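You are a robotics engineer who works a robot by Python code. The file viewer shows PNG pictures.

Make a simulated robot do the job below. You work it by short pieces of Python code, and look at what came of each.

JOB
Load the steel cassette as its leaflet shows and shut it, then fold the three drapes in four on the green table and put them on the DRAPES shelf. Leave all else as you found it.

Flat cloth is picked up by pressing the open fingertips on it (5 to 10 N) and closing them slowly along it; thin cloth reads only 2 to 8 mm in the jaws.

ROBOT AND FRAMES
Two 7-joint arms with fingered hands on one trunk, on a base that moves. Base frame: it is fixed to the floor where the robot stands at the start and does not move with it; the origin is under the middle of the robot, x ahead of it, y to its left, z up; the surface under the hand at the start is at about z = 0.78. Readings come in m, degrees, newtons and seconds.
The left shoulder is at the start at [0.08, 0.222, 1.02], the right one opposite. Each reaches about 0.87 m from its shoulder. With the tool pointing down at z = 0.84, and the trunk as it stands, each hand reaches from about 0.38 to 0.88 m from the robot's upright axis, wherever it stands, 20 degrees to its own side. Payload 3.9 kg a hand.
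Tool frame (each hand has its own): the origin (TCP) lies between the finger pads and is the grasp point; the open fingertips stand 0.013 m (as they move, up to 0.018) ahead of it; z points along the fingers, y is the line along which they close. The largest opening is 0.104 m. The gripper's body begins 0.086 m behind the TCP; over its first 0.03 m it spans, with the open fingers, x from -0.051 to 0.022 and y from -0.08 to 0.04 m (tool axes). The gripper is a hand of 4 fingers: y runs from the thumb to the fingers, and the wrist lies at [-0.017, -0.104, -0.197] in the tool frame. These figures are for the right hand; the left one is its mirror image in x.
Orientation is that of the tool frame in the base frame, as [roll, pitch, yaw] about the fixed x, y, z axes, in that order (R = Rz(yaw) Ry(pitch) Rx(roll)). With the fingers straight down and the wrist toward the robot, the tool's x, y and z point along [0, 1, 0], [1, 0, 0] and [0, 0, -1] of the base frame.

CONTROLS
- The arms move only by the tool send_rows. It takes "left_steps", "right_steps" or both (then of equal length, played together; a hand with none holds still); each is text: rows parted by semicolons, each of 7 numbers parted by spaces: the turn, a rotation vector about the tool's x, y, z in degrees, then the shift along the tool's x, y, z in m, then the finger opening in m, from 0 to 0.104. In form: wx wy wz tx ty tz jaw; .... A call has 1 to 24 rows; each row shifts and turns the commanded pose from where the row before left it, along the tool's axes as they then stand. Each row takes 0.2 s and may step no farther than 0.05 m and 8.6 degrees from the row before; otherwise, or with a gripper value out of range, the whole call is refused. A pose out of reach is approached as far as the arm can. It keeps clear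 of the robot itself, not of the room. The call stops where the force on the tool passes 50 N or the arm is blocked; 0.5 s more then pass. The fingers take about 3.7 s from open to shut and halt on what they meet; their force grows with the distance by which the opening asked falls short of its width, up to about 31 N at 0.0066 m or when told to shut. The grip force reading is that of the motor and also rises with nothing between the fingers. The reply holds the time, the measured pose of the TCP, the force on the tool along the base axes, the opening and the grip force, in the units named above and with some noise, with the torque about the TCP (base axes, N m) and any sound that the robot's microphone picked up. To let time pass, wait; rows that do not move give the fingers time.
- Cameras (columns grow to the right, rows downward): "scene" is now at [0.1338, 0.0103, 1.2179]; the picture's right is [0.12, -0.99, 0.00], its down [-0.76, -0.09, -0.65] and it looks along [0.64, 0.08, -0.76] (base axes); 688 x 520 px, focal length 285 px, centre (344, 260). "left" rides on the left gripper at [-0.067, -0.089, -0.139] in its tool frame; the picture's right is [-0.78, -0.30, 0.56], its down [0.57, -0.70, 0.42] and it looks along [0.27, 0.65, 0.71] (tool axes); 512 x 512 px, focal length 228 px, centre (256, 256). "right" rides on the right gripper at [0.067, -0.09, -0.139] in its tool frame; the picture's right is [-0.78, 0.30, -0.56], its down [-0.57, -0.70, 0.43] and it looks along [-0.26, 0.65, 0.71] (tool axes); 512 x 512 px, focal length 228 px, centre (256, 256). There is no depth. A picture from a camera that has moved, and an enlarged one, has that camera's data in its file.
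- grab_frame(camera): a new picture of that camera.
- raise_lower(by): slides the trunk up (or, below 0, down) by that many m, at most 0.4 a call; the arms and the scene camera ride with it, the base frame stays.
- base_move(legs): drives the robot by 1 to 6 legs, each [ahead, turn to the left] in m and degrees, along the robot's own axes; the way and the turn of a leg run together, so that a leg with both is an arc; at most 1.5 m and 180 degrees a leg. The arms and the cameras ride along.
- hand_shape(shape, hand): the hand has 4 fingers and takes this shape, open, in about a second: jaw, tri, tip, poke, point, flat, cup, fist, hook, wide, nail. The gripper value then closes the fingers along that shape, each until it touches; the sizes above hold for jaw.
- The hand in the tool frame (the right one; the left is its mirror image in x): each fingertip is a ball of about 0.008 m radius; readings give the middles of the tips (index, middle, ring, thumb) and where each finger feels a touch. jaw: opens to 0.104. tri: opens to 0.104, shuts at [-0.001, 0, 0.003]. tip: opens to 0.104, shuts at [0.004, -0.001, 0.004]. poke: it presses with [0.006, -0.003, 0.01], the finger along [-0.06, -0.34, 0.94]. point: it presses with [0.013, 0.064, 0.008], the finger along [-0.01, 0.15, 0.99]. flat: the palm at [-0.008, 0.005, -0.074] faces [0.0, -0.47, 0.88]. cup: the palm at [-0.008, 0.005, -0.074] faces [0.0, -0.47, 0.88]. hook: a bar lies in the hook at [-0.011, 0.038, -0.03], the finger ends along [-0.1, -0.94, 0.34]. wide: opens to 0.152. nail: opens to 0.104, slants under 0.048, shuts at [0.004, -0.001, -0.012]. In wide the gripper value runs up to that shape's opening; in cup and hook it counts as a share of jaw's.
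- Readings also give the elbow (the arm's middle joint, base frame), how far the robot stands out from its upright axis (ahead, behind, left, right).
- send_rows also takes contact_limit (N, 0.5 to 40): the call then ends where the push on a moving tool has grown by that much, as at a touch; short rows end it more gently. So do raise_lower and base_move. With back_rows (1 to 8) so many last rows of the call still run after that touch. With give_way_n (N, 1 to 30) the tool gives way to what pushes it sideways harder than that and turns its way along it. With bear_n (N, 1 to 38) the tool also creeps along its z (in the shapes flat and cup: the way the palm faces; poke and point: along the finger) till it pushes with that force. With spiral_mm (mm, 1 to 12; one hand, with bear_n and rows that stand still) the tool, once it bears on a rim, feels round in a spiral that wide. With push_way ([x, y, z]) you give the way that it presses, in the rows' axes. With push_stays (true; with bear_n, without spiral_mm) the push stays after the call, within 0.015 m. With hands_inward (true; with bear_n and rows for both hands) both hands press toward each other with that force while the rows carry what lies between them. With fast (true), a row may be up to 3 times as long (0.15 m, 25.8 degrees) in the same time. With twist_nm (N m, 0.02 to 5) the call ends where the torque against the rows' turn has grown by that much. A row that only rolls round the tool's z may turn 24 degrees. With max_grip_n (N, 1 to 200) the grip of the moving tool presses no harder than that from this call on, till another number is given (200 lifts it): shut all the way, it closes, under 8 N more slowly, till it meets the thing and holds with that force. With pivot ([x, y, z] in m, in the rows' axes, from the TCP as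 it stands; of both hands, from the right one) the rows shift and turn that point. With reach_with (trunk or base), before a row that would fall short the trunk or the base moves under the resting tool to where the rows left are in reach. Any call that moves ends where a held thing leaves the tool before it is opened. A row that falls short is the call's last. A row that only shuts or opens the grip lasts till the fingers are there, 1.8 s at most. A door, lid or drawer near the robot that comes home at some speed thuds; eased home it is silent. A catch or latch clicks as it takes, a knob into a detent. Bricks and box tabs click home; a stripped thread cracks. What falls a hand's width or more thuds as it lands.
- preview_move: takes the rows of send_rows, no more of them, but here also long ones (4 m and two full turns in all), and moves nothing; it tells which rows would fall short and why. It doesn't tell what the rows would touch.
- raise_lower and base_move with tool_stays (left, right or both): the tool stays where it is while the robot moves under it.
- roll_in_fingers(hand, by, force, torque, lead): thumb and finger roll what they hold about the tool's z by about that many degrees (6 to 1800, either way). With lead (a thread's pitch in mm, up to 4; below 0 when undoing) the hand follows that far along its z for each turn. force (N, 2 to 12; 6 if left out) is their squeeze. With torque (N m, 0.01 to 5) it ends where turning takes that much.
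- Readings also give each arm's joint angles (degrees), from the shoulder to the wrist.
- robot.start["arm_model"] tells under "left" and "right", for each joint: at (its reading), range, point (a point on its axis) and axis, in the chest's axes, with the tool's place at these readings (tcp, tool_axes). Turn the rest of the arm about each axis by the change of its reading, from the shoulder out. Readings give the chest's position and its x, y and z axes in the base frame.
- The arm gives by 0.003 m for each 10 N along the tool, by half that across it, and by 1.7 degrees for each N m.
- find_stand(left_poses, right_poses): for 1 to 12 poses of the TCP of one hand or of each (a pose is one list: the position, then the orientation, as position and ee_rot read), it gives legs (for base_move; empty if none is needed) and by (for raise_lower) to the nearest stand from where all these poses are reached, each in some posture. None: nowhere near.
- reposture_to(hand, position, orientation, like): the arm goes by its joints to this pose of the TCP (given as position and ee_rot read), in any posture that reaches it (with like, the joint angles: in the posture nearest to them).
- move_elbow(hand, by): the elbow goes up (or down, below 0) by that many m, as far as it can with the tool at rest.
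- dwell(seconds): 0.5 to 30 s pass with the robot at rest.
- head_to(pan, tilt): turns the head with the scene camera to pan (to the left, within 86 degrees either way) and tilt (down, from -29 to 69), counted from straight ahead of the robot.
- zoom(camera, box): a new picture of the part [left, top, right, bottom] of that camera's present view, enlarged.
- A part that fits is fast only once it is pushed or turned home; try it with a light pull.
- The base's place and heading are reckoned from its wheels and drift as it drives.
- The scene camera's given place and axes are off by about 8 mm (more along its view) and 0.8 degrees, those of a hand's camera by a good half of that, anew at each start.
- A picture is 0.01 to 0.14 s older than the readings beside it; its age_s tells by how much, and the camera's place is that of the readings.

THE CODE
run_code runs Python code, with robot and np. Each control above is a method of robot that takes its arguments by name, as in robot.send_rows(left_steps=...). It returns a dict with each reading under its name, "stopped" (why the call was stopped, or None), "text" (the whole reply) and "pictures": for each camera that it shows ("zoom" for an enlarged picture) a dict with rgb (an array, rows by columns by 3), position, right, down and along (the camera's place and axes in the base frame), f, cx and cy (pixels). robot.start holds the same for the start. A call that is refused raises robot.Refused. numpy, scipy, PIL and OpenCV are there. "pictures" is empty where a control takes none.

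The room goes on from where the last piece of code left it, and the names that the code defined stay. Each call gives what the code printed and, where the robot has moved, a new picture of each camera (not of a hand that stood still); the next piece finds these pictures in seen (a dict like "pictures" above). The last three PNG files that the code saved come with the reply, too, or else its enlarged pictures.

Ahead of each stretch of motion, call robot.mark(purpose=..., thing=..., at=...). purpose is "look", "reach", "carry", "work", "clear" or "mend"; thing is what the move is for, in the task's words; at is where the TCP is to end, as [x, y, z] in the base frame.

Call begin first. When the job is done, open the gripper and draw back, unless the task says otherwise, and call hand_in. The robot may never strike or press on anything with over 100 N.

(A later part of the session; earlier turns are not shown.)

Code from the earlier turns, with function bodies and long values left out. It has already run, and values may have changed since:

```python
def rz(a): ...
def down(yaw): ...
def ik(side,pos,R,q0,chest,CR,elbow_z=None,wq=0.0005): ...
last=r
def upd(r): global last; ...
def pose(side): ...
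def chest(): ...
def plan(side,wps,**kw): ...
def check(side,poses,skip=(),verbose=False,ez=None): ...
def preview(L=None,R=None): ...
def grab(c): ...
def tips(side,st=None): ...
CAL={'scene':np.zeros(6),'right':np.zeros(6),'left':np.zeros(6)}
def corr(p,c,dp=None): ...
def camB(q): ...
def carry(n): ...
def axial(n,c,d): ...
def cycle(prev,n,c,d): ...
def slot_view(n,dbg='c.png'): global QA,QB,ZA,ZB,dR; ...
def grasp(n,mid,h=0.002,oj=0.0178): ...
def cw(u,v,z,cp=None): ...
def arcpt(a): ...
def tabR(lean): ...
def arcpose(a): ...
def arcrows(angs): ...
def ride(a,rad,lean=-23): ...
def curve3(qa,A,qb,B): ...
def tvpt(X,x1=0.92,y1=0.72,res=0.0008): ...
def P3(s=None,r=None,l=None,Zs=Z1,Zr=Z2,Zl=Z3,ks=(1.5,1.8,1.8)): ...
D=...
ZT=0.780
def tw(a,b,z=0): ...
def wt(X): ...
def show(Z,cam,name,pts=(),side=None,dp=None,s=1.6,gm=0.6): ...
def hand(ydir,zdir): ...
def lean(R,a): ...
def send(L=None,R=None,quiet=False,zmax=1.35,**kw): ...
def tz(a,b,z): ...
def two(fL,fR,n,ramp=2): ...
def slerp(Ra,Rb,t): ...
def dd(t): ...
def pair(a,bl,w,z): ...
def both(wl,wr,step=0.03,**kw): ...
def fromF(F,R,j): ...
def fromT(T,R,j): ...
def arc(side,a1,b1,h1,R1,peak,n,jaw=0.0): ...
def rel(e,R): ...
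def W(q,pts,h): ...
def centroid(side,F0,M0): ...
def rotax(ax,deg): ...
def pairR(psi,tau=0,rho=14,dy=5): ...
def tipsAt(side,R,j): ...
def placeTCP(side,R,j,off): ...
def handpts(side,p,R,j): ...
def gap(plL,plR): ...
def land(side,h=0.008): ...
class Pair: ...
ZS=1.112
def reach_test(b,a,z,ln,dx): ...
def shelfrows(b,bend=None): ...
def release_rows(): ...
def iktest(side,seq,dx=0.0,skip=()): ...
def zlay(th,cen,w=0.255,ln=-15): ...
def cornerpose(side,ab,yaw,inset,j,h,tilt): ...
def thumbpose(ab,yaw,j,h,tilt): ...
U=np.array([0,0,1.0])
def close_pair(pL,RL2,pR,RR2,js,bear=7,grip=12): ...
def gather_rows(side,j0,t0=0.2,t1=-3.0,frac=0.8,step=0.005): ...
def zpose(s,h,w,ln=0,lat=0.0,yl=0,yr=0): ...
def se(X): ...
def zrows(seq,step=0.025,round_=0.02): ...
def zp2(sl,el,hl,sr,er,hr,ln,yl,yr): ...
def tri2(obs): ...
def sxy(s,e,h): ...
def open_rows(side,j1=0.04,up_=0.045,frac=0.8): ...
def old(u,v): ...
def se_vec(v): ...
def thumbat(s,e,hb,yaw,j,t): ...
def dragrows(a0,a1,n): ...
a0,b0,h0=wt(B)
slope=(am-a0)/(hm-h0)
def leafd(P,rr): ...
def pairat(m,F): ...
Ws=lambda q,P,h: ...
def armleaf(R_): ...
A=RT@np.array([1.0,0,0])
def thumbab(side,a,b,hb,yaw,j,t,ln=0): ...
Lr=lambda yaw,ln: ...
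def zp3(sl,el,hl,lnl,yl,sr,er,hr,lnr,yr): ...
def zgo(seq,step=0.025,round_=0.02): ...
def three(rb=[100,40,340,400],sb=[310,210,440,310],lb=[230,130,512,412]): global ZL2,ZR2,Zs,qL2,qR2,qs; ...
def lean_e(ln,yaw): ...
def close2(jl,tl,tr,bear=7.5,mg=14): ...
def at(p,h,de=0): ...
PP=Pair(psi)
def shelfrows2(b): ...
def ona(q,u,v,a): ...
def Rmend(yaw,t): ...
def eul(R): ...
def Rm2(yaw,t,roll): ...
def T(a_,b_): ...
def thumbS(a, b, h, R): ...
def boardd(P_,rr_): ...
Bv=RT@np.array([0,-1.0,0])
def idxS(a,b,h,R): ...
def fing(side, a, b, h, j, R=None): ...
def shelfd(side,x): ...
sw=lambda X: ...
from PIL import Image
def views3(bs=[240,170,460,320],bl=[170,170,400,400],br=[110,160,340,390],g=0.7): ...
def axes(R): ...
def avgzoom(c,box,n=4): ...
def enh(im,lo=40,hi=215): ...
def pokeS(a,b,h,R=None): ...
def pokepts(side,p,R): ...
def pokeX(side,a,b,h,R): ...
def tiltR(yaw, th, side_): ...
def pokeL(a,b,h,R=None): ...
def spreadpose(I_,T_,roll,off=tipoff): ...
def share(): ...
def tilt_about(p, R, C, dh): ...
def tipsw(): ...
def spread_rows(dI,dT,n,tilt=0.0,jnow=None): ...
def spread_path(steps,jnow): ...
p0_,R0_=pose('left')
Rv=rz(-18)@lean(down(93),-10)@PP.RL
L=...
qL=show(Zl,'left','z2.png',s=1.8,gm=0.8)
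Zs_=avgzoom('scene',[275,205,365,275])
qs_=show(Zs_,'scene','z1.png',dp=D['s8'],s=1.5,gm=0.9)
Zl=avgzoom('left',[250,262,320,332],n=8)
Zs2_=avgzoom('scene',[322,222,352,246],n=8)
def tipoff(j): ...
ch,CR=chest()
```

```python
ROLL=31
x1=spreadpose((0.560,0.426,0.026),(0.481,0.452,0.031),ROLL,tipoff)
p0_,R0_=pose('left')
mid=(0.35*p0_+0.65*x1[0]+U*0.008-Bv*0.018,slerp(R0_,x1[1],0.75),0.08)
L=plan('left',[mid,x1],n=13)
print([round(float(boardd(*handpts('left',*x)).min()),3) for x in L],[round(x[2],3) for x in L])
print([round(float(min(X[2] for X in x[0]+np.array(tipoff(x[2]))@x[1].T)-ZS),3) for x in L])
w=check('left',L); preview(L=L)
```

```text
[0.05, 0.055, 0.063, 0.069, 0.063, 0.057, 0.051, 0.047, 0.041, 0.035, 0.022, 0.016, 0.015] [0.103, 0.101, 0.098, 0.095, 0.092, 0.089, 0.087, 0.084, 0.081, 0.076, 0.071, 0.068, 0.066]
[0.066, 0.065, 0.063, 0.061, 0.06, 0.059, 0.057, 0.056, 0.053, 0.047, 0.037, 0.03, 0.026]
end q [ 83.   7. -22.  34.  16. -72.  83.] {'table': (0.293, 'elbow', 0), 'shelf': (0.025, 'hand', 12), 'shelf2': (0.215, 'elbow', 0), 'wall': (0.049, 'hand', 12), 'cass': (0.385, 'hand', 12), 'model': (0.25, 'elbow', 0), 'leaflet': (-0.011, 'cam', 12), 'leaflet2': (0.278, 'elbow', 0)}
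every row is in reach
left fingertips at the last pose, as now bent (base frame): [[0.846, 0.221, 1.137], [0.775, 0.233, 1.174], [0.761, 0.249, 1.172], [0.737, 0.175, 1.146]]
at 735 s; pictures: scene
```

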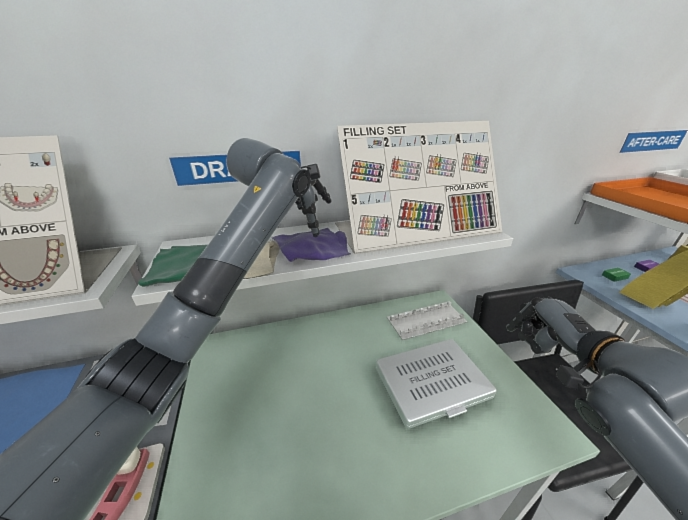

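```python
for I_,T_ in [((0.560,0.426,0.026),(0.481,0.452,0.031)),((0.560,0.426,0.007),(0.481,0.452,0.011)),((0.530,0.450,0.007),(0.481,0.452,0.011))]:
    x=spreadpose(I_,T_,ROLL,tipoff); P_,r_=handpts('left',*x); d=boardd(P_,r_)
    print([(i,sw(P_[i]),round(float(d[i]),3)) for i in (11,12,13,14,15,16,17,18,len(P_)-2,len(P_)-1)])
Z=grab('left'); q_=corr(Z,CAL['left'],None)
pts=[tz(a0+slope*(h+ZS-ZT-h0),0.461,ZS+h) for h in (0.005,0.05,0.1,0.15,0.2,0.25)]
print([sw(p) for p in pts])
qq=show(Z,'left','z2.png',s=1.6,gm=0.7,pts=pts)
Z=grab('scene'); qq=show(Z,'scene','z1.png',dp=D['s8'],s=1.6,gm=0.9,pts=pts)
```

```text
[(11, [0.481, 0.452, 0.03], 0.04), (12, [0.463, 0.445, 0.056], 0.015), (13, [0.462, 0.428, 0.087], 0.018), (14, [0.452, 0.408, 0.121], 0.034), (15, [0.487, 0.367, 0.114], 0.065), (16, [0.449, 0.373, 0.146], 0.063), (17, [0.418, 0.372, 0.17], 0.079), (18, [0.392, 0.366, 0.2], 0.099), (20, [0.447, 0.45, 0.194], 0.048), (21, [0.433, 0.418, 0.191], 0.074)]
[(11, [0.482, 0.452, 0.01], 0.05), (12, [0.463, 0.445, 0.036], 0.023), (13, [0.462, 0.428, 0.067], 0.02), (14, [0.451, 0.409, 0.1], 0.031), (15, [0.486, 0.368, 0.094], 0.066), (16, [0.448, 0.373, 0.126], 0.06), (17, [0.416, 0.372, 0.149], 0.073), (18, [0.39, 0.367, 0.179], 0.092), (20, [0.445, 0.451, 0.174], 0.039), (21, [0.432, 0.419, 0.171], 0.066)]
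[(11, [0.481, 0.452, 0.011], 0.049), (12, [0.466, 0.441, 0.037], 0.026), (13, [0.454, 0.428, 0.07], 0.018), (14, [0.45, 0.407, 0.105], 0.034), (15, [0.492, 0.374, 0.095], 0.061), (16, [0.456, 0.371, 0.13], 0.06), (17, [0.427, 0.364, 0.155], 0.077), (18, [0.405, 0.352, 0.186], 0.096), (20, [0.44, 0.447, 0.179], 0.047), (21, [0.433, 0.412, 0.176], 0.071)]
[[0.412, 0.461, 0.005], [0.437, 0.461, 0.05], [0.465, 0.461, 0.1], [0.493, 0.461, 0.15], [0.521, 0.461, 0.2], [0.549, 0.461, 0.25]]
at 738 s; pictures: z2.png, z1.png
```

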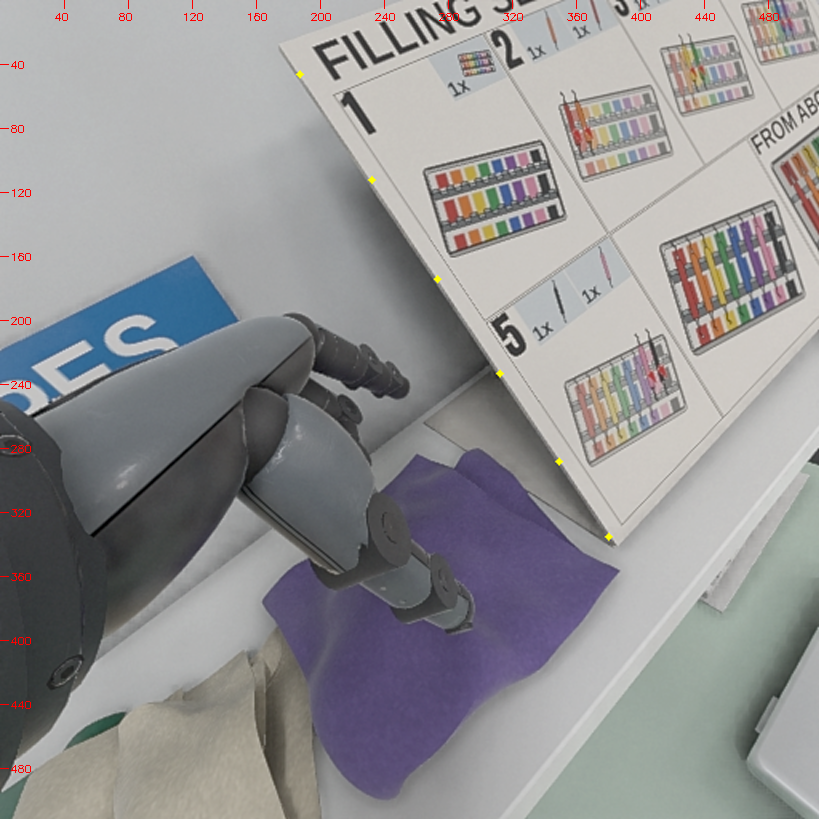

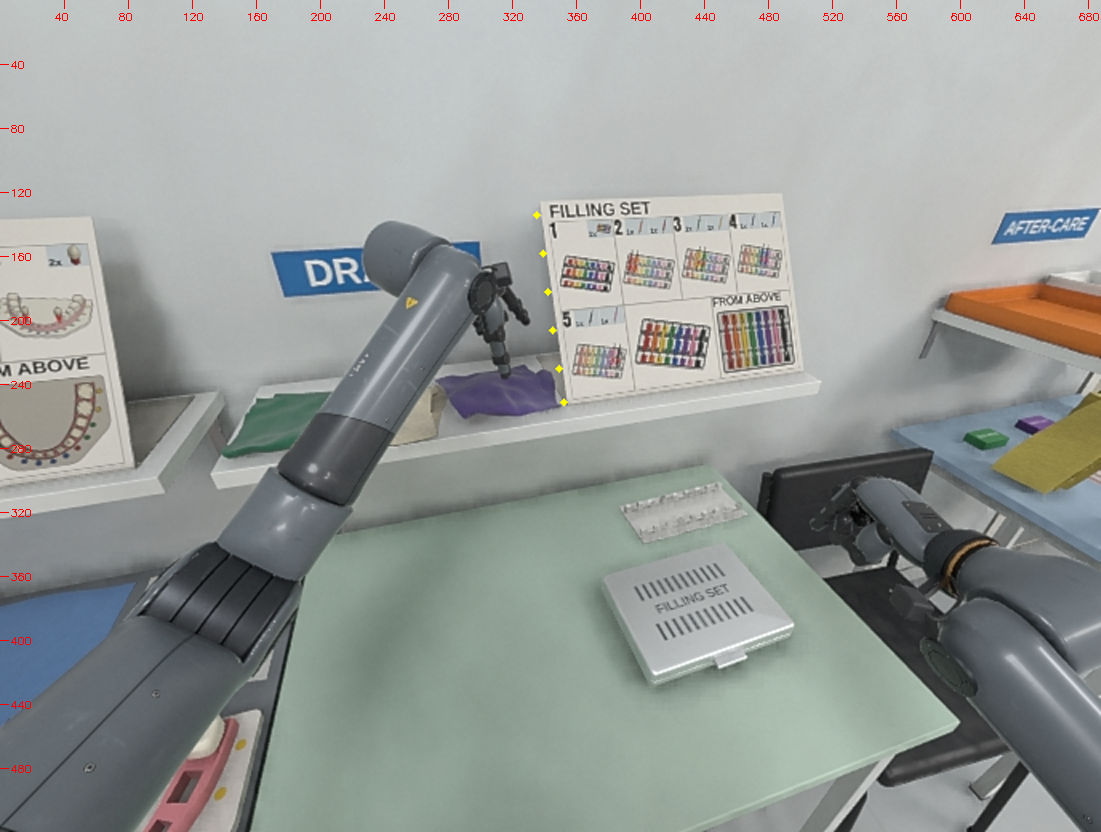

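```python
robot.mark(purpose='mend',thing='purple drape',at=list(map(float,x1[0])))
r=send(L=L+[L[-1]])
print(np.array(last['left_fingertips'])[[0,3]]); print(tipsw())
F00=np.array(last['left_force']); M00=np.array(last['left_moment'])
Zl=avgzoom('left',[190,190,390,390]); Zl['rgb']=enh(Zl['rgb'],10,130); qL=show(Zl,'left','z2.png',s=1.7,gm=0.8,pts=[tz(0.560,0.426,ZS-0.001),tz(0.481,0.452,ZS+0.001)])
Zs_=avgzoom('scene',[285,165,375,265]); Zs_['rgb']=enh(Zs_['rgb'],20,215); qs_=show(Zs_,'scene','z1.png',dp=D['s8'],s=1.4,gm=0.9)
```

```text
t=740.9 stop=None
 left p=[0.7898, 0.2037, 1.1401] rot=[-172.6, 30.2, 121.9] F=[-0.6, 1.2, 0.5] M=[-0.08, -0.07, -0.08] open=0.0673 grip=0.0 q=[83.6, 7.8, -24.9, 34.1, 19.7, -72.4, 84.1] elbow=[0.3722, 0.4339, 1.2101]
  | left joints allow a turn about the tool's z of: [90.0, 0.0]
[[-0.0101  0.0401  0.004 ]
 [-0.0003 -0.0416  0.0036]]
[array([0.5596, 0.4257, 0.0253]), array([0.482 , 0.4526, 0.0298])]
at 741 s; pictures: scene, left, z2.png, z1.png
```

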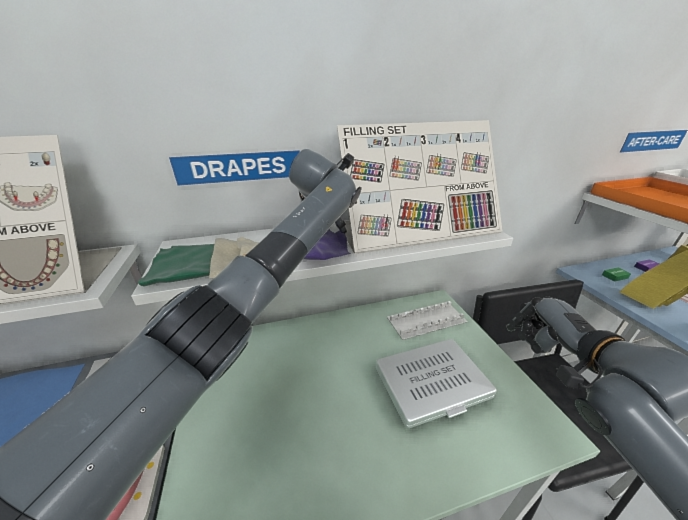

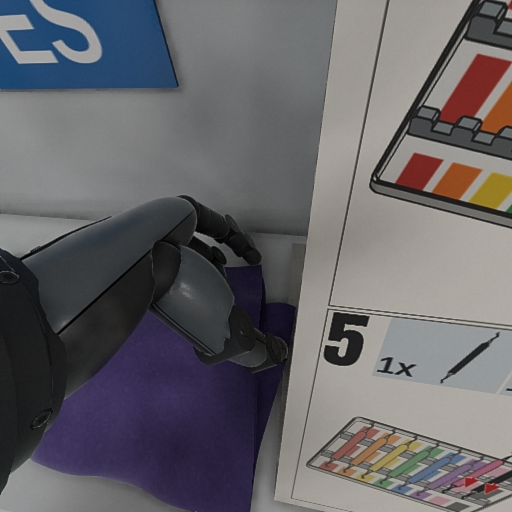

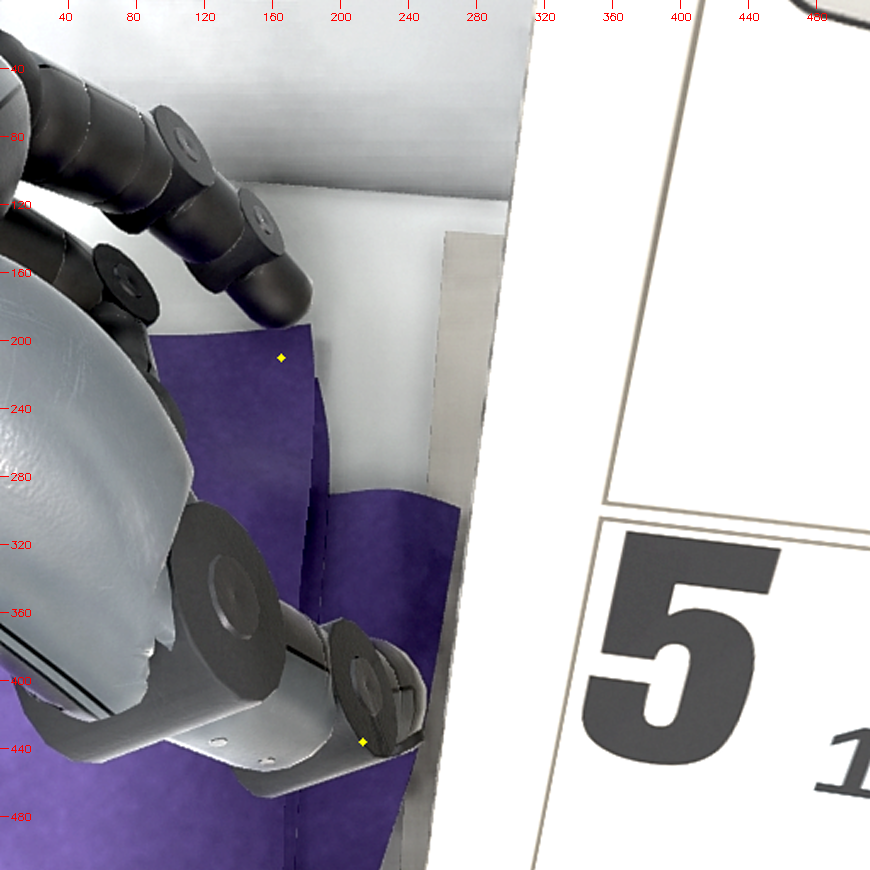

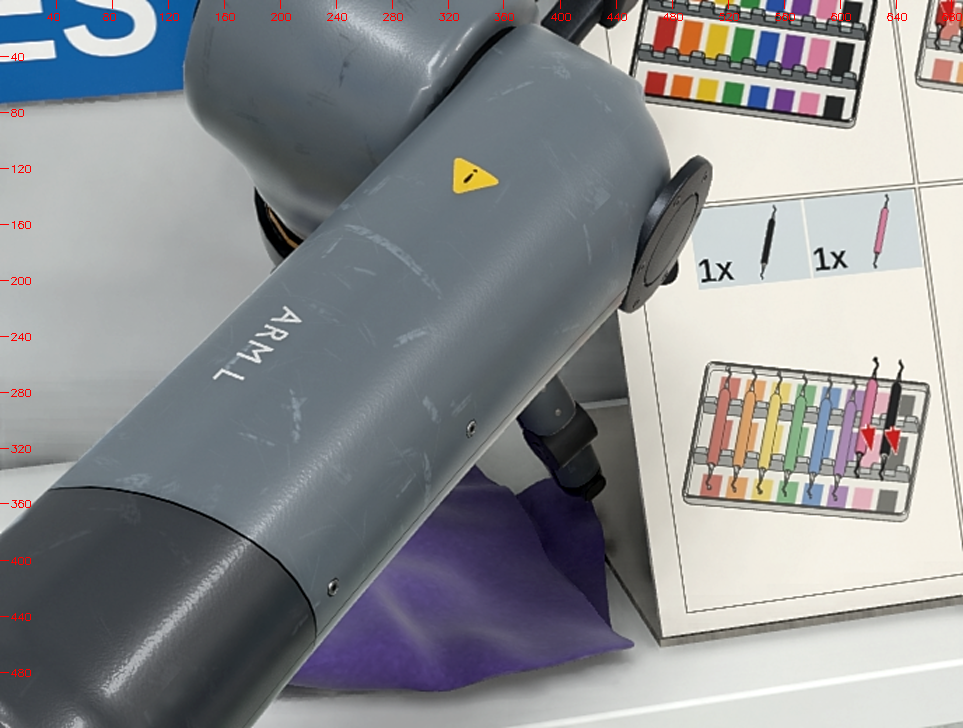

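```python
ft=np.array(last['left_fingertips']); jc=x1[2]; TI0,TT0=ft[0].copy(),ft[3].copy(); print(jc)
def tipoff(j):
    d=j-jc
    return TI0+np.array([-0.03*d,0.52*d,0.0*d]),TT0+np.array([0,-0.52*d,0.0*d])
def spread_path(steps,jnow):
    Iw,Tw=tipsw(); p0,R0=pose('left'); x0=spreadpose(Iw,Tw,ROLL,tipoff); out=[]
    for dI,dT in steps:
        x=spreadpose(Iw+np.array(dI),Tw+np.array(dT),ROLL,tipoff)
        out.append((p0+x[0]-x0[0],x[1]@x0[1].T@R0,float(np.clip(jnow+x[2]-x0[2],0,0.104))))
    return out
steps=[((0.001,0.0005,-d),(0.001,0.001,-d)) for d in (0.004,0.009,0.013,0.016,0.018,0.0195,0.021,0.0225)]
L=[(p,R,jc) for p,R,j in spread_path(steps,jc)]
robot.mark(purpose='mend',thing='purple drape',at=list(map(float,L[-1][0])))
r=send(L=L,contact_limit=5); share(); print(tipsw())
```

```text
0.066
t=742.8 stop=None
 left p=[0.7903, 0.2028, 1.1218] rot=[-173.3, 30.4, 122.0] F=[-0.5, 1.7, 5.0] M=[-0.01, -0.26, -0.05] open=0.0675 grip=0.0 q=[81.3, 7.3, -25.4, 35.2, 18.0, -71.1, 85.5] elbow=[0.3722, 0.4361, 1.1972]
  | left_touch: [[-0.0066, 0.0442, 0.0118], -, -, -]
  | left joints allow a turn about the tool's z of: [90.0, 0.0]
F [0.1 0.5 4.5] index 4.7 thumb -0.2 [[0.56, 0.426, 0.007], [0.483, 0.454, 0.011]]
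[array([0.5601, 0.4263, 0.0074]), array([0.4826, 0.4539, 0.0111])]
at 743 s; pictures: scene, left
```

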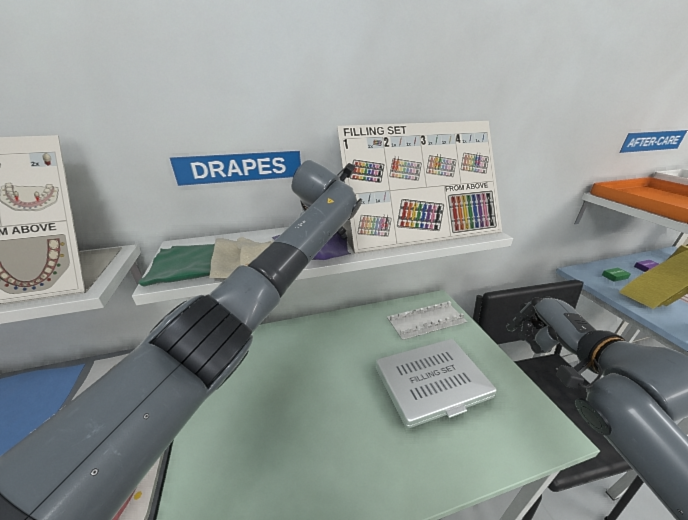

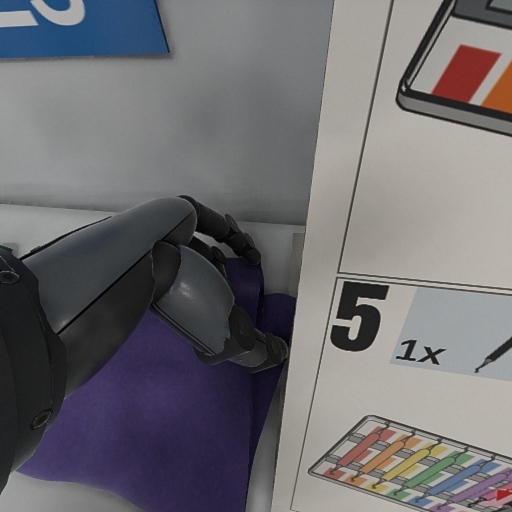

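```python
p0_,R0_=pose('left'); t=tips('left')
L=[(*tilt_about(p0_,R0_,t[0],d),jc) for d in (0.001,0.0018,0.0018,0.0018)]
r=send(L=L,bear_n=7); share(); print(tipsw())
```

```text
t=744.1 stop=None
 left p=[0.7908, 0.2036, 1.1208] rot=[-174.5, 31.0, 121.4] F=[0.7, 1.8, 5.9] M=[-0.08, -0.14, -0.1] open=0.0508 grip=8.3 q=[79.8, 7.6, -25.7, 37.6, 16.7, -71.0, 86.2] elbow=[0.372, 0.4389, 1.1901]
  | left_mean force: [0.15, 1.95, 6.84]
  | left_touch: [[-0.0051, 0.0321, 0.0129], -, -, [0.006, -0.0312, 0.0115]]
  | right_mean force: [0.59, 0.67, -0.7]
  | left joints allow a turn about the tool's z of: [90.0, -10.0]
F [1.3 0.6 5.4] index 3.5 thumb 1.9 [[0.551, 0.43, 0.007], [0.493, 0.449, 0.009]]
[array([0.5512, 0.4296, 0.0072]), array([0.4934, 0.4486, 0.0086])]
at 744 s; pictures: scene, left
```

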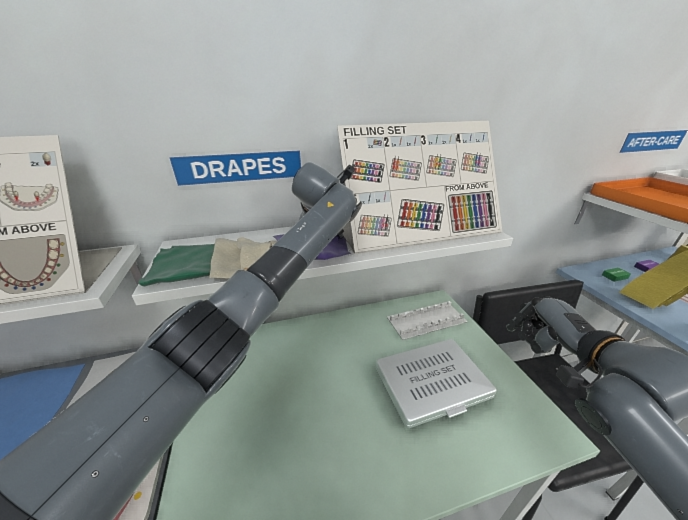

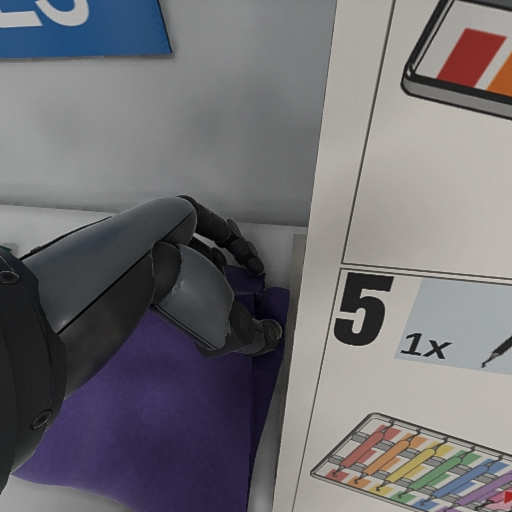

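```python
print(np.array(last['left_fingertips'])[[0,3]])
Zl=avgzoom('left',[205,235,325,375],n=5); Zl['rgb']=enh(Zl['rgb'],5,100); qL=show(Zl,'left','z2.png',s=1.8,gm=0.8,pts=[tz(a,b,ZS-0.001) for a in (0.52,0.54,0.56) for b in (0.44,0.46)])
```

```text
[[-0.0093  0.0299  0.0046]
 [-0.0007 -0.0304  0.0036]]
at 745 s; pictures: z2.png
```

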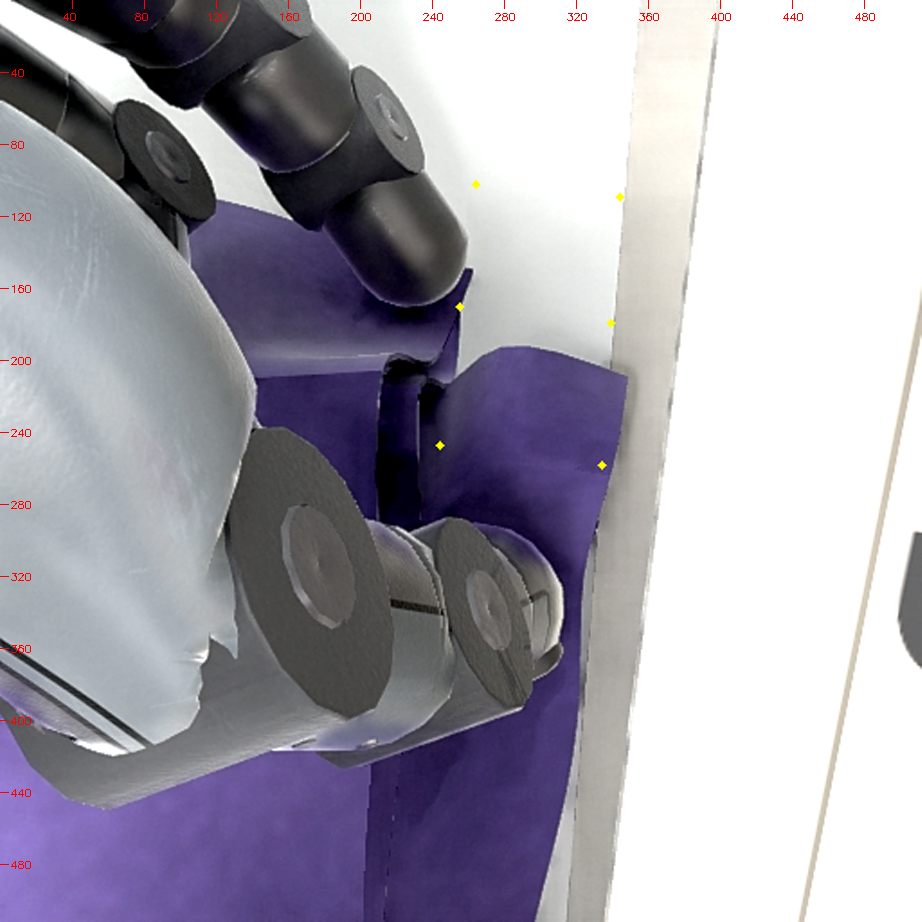

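```python
p0_,R0_=pose('left'); t=tips('left')
L=[]
for f in (0.2,0.4,0.6,0.8,1.0):
    Q=rz(-21*f); C=t[3]
    L.append((C+Q@(p0_-C)-Bv*0.002*f,Q@R0_,0.05))
print([sw(x[0]+x[1]@np.array(last['left_fingertips'][0])) for x in L],[round(float(boardd(*handpts('left',*x)).min()),3) for x in L])
w=check('left',L)
robot.mark(purpose='mend',thing='purple drape',at=list(map(float,L[-1][0])))
r=send(L=L+[L[-1]],bear_n=6,max_grip_n=6); share(); print(tipsw())
Zl=avgzoom('left',[205,235,345,385],n=4); Zl['rgb']=enh(Zl['rgb'],5,100); qL=show(Zl,'left','z2.png',s=1.8,gm=0.8,pts=[tz(a,b,ZS-0.001) for a in (0.52,0.54,0.56) for b in (0.44,0.46)])
```

```text
[[0.552, 0.434, 0.007], [0.553, 0.437, 0.007], [0.554, 0.442, 0.007], [0.554, 0.446, 0.007], [0.554, 0.45, 0.007]] [0.023, 0.026, 0.028, 0.031, 0.027]
end q [ 86.   9. -23.  25.  35. -61.  57.] {'table': (0.339, 'hand', 0), 'shelf': (0.006, 'hand', 0), 'shelf2': (0.276, 'elbow', 1), 'wall': (0.031, 'hand', 4), 'cass': (0.37, 'hand', 0), 'model': (0.33, 'upper', 0), 'leaflet': (-0.008, 'cam', 0), 'leaflet2': (0.337, 'elbow', 2)}
t=746.4 stop=None
 left p=[0.7946, 0.1959, 1.1216] rot=[-174.3, 30.9, 100.5] F=[-0.2, 2.9, 5.2] M=[-0.12, -0.24, -0.01] open=0.0549 grip=0.0 q=[86.7, 8.6, -22.1, 24.2, 34.3, -60.8, 56.8] elbow=[0.3729, 0.434, 1.228]
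  | left_touch: [[-0.0066, 0.0382, 0.013], -, -, -]
  | left joints allow a turn about the tool's z of: [40.0, 0.0]
F [0.4 1.7 4.7] index 4.7 thumb 0.0 [[0.559, 0.45, 0.008], [0.49, 0.446, 0.01]]
[array([0.5589, 0.4495, 0.0077]), array([0.4899, 0.4463, 0.0099])]
at 746 s; pictures: scene, left, z2.png
```

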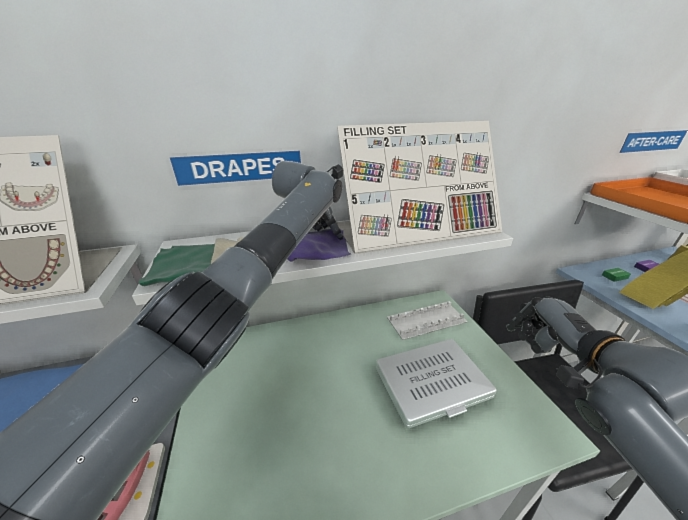

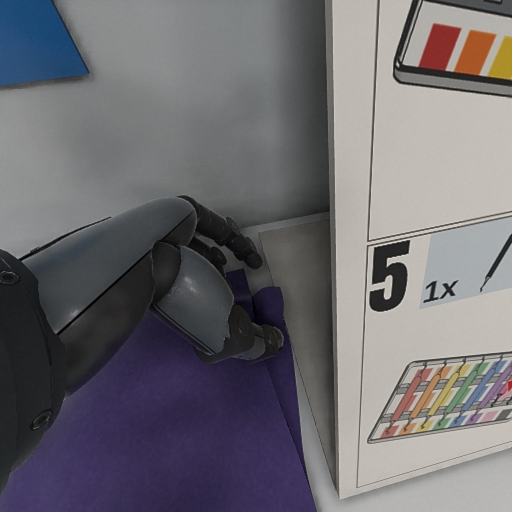

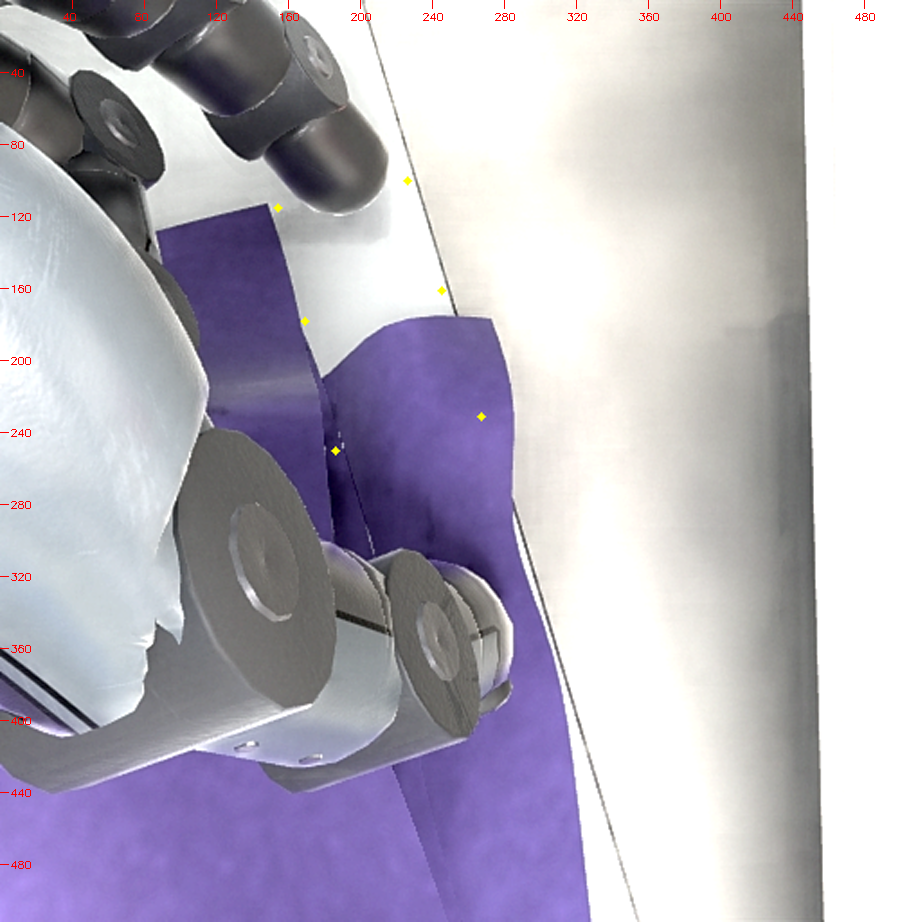

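```python
p0_,R0_=pose('left')
Rv=rz(-12)@lean(down(93),-14)@PP.RL
Pv=tz(0.475,0.395,ZS+0.085)
L=[(p0_+U*0.005,R0_,0.055),(p0_+U*0.016-Bv*0.004,R0_,0.055)]
s0=L[-1][0]
for f,g in ((0.2,0.35),(0.42,0.62),(0.66,0.83),(0.87,0.95),(1,1)):
    d=Pv-s0; L.append((s0+np.array([d[0]*f,d[1]*f,d[2]*g]),slerp(R0_,Rv,f),0.055))
print([round(float(boardd(*handpts('left',*x)).min()),3) for x in L])
preview(L=L)
```

```text
[0.026, 0.029, 0.036, 0.041, 0.05, 0.052, 0.049]
every row is in reach
left fingertips at the last pose, as now bent (base frame): [[0.775, 0.221, 1.204], [0.733, 0.266, 1.231], [0.735, 0.287, 1.232], [0.714, 0.245, 1.18]]
at 746 s; pictures: scene
```

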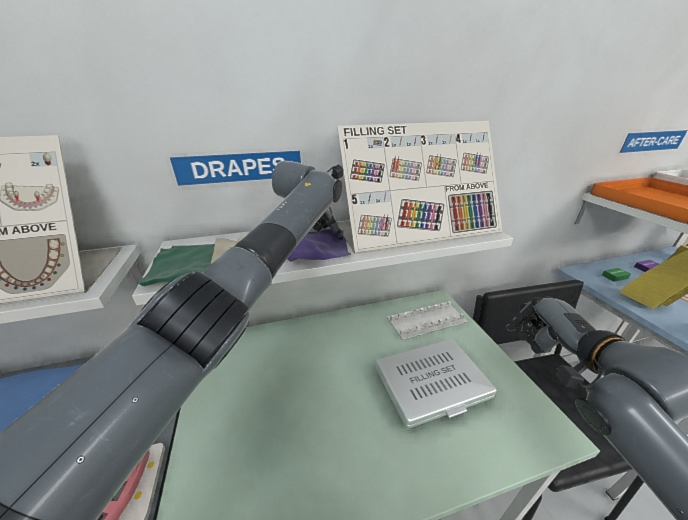

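```python
robot.mark(purpose='clear',thing='purple drape',at=list(map(float,L[-1][0])))
Lrest=L[2:]
r=send(L=L[:2]+[(p0_+U*0.024-Bv*0.006,R0_,0.055)])
Zl=avgzoom('left',[205,245,345,395],n=4); Zl['rgb']=enh(Zl['rgb'],5,100); qL=show(Zl,'left','z2.png',s=1.8,gm=0.8,pts=[tz(a,b,ZS-0.001) for a in (0.52,0.54,0.56) for b in (0.44,0.46)])
Zs_=avgzoom('scene',[285,205,365,270],n=4); Zs_['rgb']=enh(Zs_['rgb'],20,215); qs_=show(Zs_,'scene','z1.png',dp=D['s8'],s=1.4,gm=0.9)
```

```text
t=747.4 stop=None
 left p=[0.7942, 0.2007, 1.1425] rot=[-173.8, 30.7, 100.9] F=[-0.3, 1.3, 0.2] M=[-0.11, -0.05, -0.07] open=0.0551 grip=0.2 q=[88.4, 9.6, -21.2, 24.6, 34.7, -63.3, 56.3] elbow=[0.3739, 0.4359, 1.2379]
  | left joints allow a turn about the tool's z of: [40.0, 0.0]
at 747 s; pictures: scene, left, z2.png, z1.png
```

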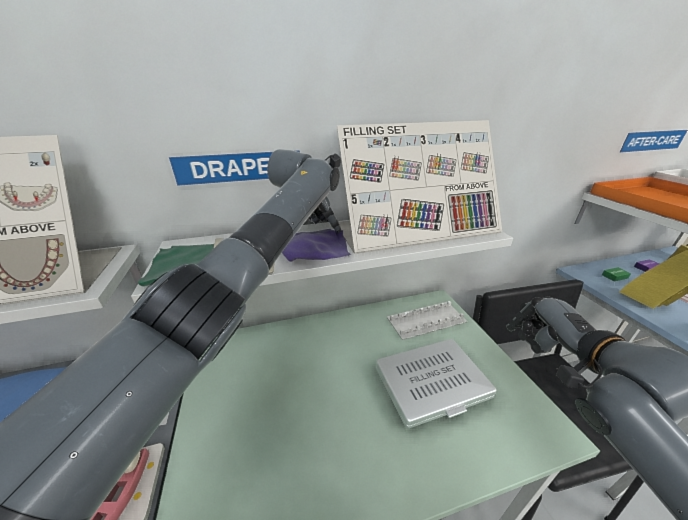

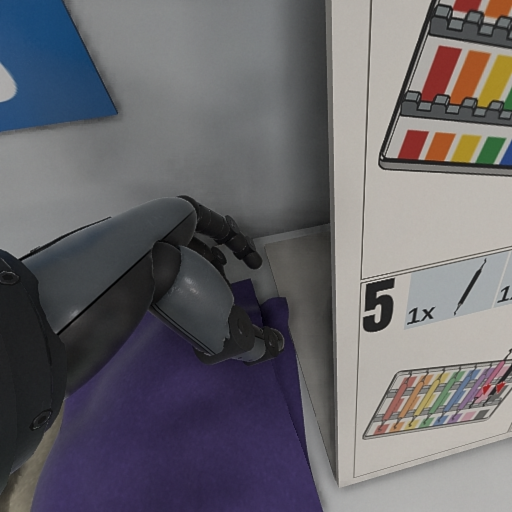

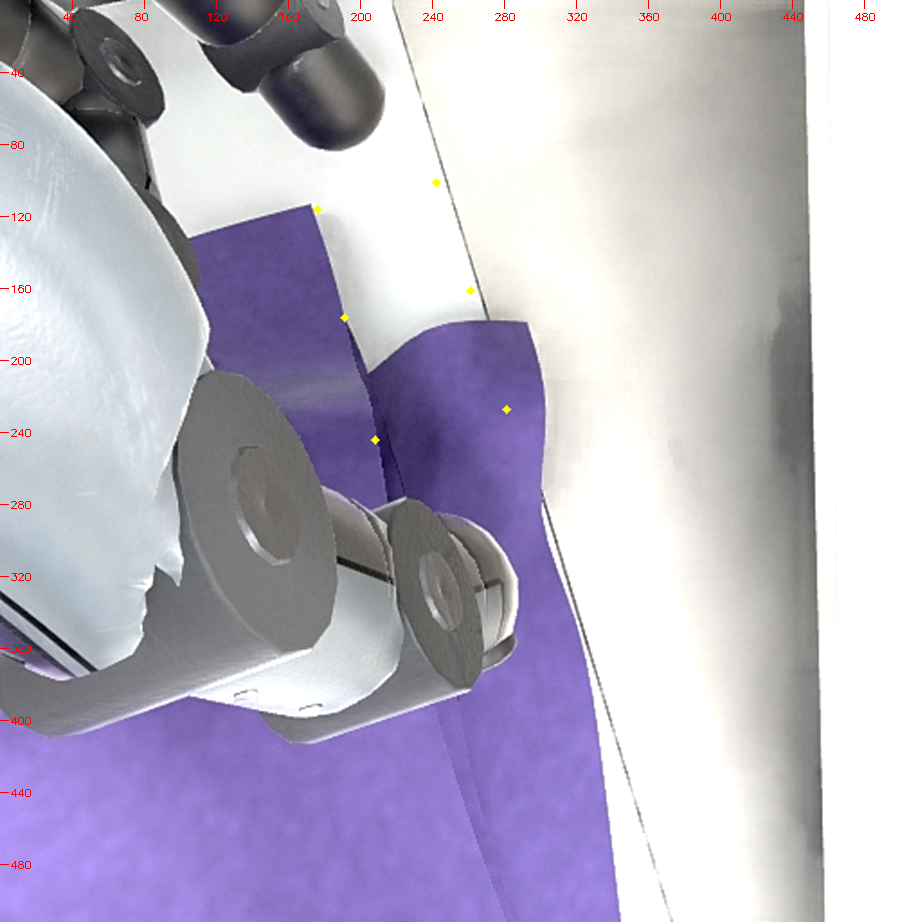

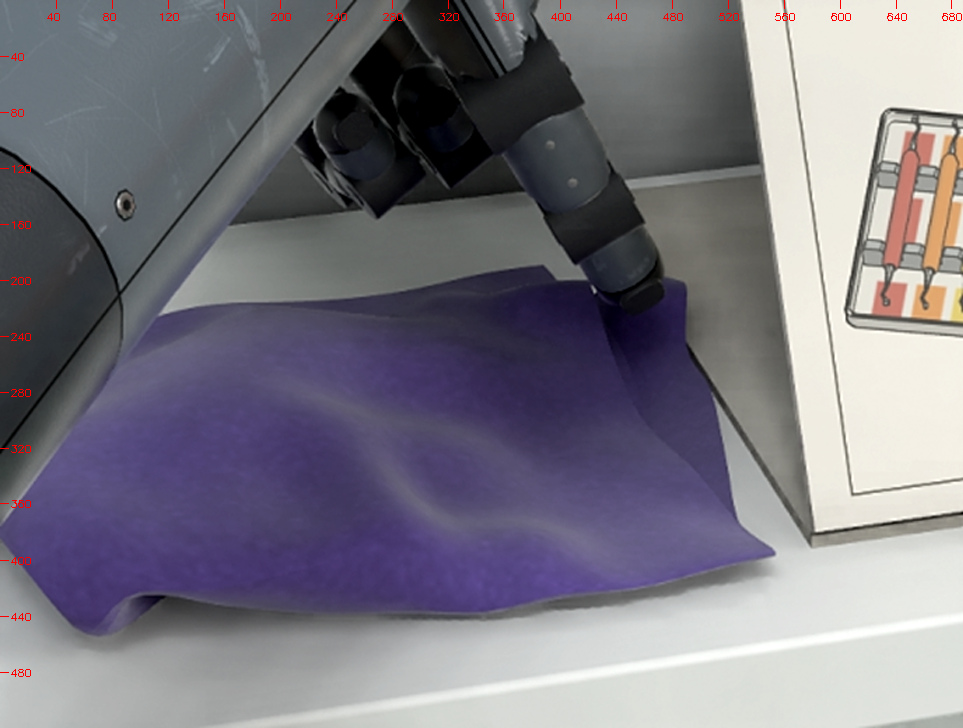

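```python
print('purple',Ws(qL,[(173,114)],0.0),Ws(qL,[(293,179)],0.004))
Rv=rz(-12)@lean(down(93),-14)@PP.RL
Re=rz(-10)@lean(down(93),-30)@PP.RL
p0_,R0_=pose('left')
L=plan('left',[(tz(0.505,0.42,ZS+0.065),slerp(R0_,Rv,0.4),0.06),(tz(0.45,0.385,ZS+0.095),Rv,0.07),(tz(0.35,0.35,ZS+0.09),slerp(Rv,Re,0.6),0.09),(tz(0.28,0.33,ZS+0.02),Re,0.104),(tz(0.26,0.32,ZS-0.09),Re,0.104)],step=0.032)
print(len(L),[round(float(boardd(*handpts('left',*x)).min()),3) for x in L],[round(float(shelfd('left',x).min()),3) for x in L])
w=check('left',L); preview(L=L)
```

```text
purple [[0.56, 0.439]] [[0.53, 0.466]]
17 [0.033, 0.036, 0.041, 0.052, 0.049, 0.05, 0.063, 0.082, 0.102, 0.117, 0.127, 0.136, 0.138, 0.134, 0.131, 0.129, 0.128] [0.017, 0.032, 0.049, 0.057, 0.063, 0.066, 0.062, 0.065, 0.076, 0.085, 0.067, 0.055, 0.044, 0.04, 0.044, 0.047, 0.049]
end q [  7.  29. -37. 128. -21. -55.  62.] {'table': (0.123, 'elbow', 14), 'shelf': (0.035, 'hand', 0), 'shelf2': (0.209, 'elbow', 5), 'wall': (0.034, 'hand', 0), 'cass': (0.296, 'hand', 16), 'model': (0.067, 'elbow', 13), 'leaflet': (0.017, 'cam', 0), 'leaflet2': (0.27, 'elbow', 5)}
every row is in reach
left fingertips at the last pose, as now bent (base frame): [[0.552, 0.289, 1.042], [0.504, 0.334, 1.052], [0.505, 0.355, 1.052], [0.499, 0.31, 0.998]]
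at 747 s; pictures: scene
```

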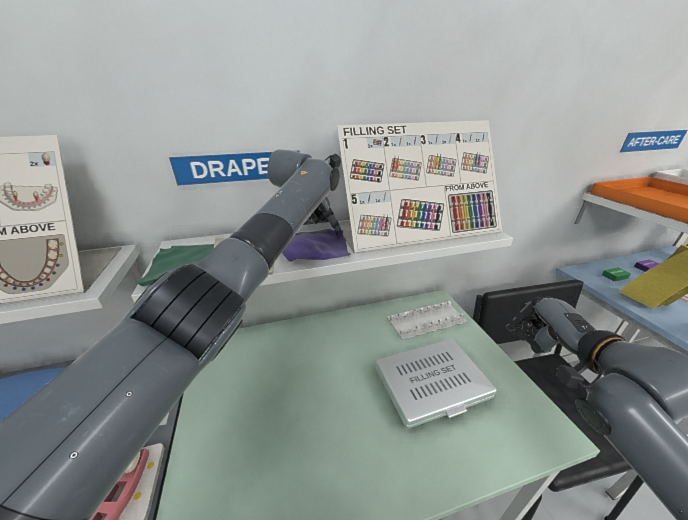

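```python
L=plan('left',[(tz(0.505,0.42,ZS+0.065),slerp(R0_,Rv,0.4),0.06),(tz(0.45,0.385,ZS+0.095),Rv,0.07),(tz(0.35,0.35,ZS+0.09),slerp(Rv,Re,0.6),0.09),(tz(0.275,0.335,ZS+0.025),Re,0.104),(tz(0.255,0.33,ZS-0.06),Re,0.104)],step=0.032)
robot.mark(purpose='clear',thing='drapes',at=list(map(float,L[-1][0])))
r=send(L=L)
r=robot.hand_shape(shape='jaw',hand='right'); upd(r)
print(r['right_opening'],r['left_opening'],r['stopped'])
Zs_=avgzoom('scene',[125,195,365,315],n=4); Image.fromarray(Zs_['rgb']).resize((1376,int(1376*Zs_['rgb'].shape[0]/Zs_['rgb'].shape[1]))).save('z1.png')
Zs2_=avgzoom('scene',[130,215,290,305],n=4); qs_=show(Zs2_,'scene','z2.png',dp=D['s8'],s=1.6,gm=0.9)
Zs3_=avgzoom('scene',[360,290,520,440],n=4); Image.fromarray(Zs3_['rgb']).save('z3.png')
```

```text
t=750.9 stop=None
 left p=[0.5215, 0.2951, 1.0517] rot=[142.4, 13.4, 68.1] F=[-0.5, 0.9, 0.7] M=[0.07, -0.01, -0.06] open=0.0943 grip=0.1 q=[9.7, 26.1, -36.1, 130.7, -18.8, -60.5, 57.5] elbow=[0.191, 0.6551, 0.956]
  | left joints allow a turn about the tool's z of: [80.0, -50.0]
0.0913 0.0943 None
at 754 s; pictures: scene, right, left, z1.png, z2.png, z3.png
```

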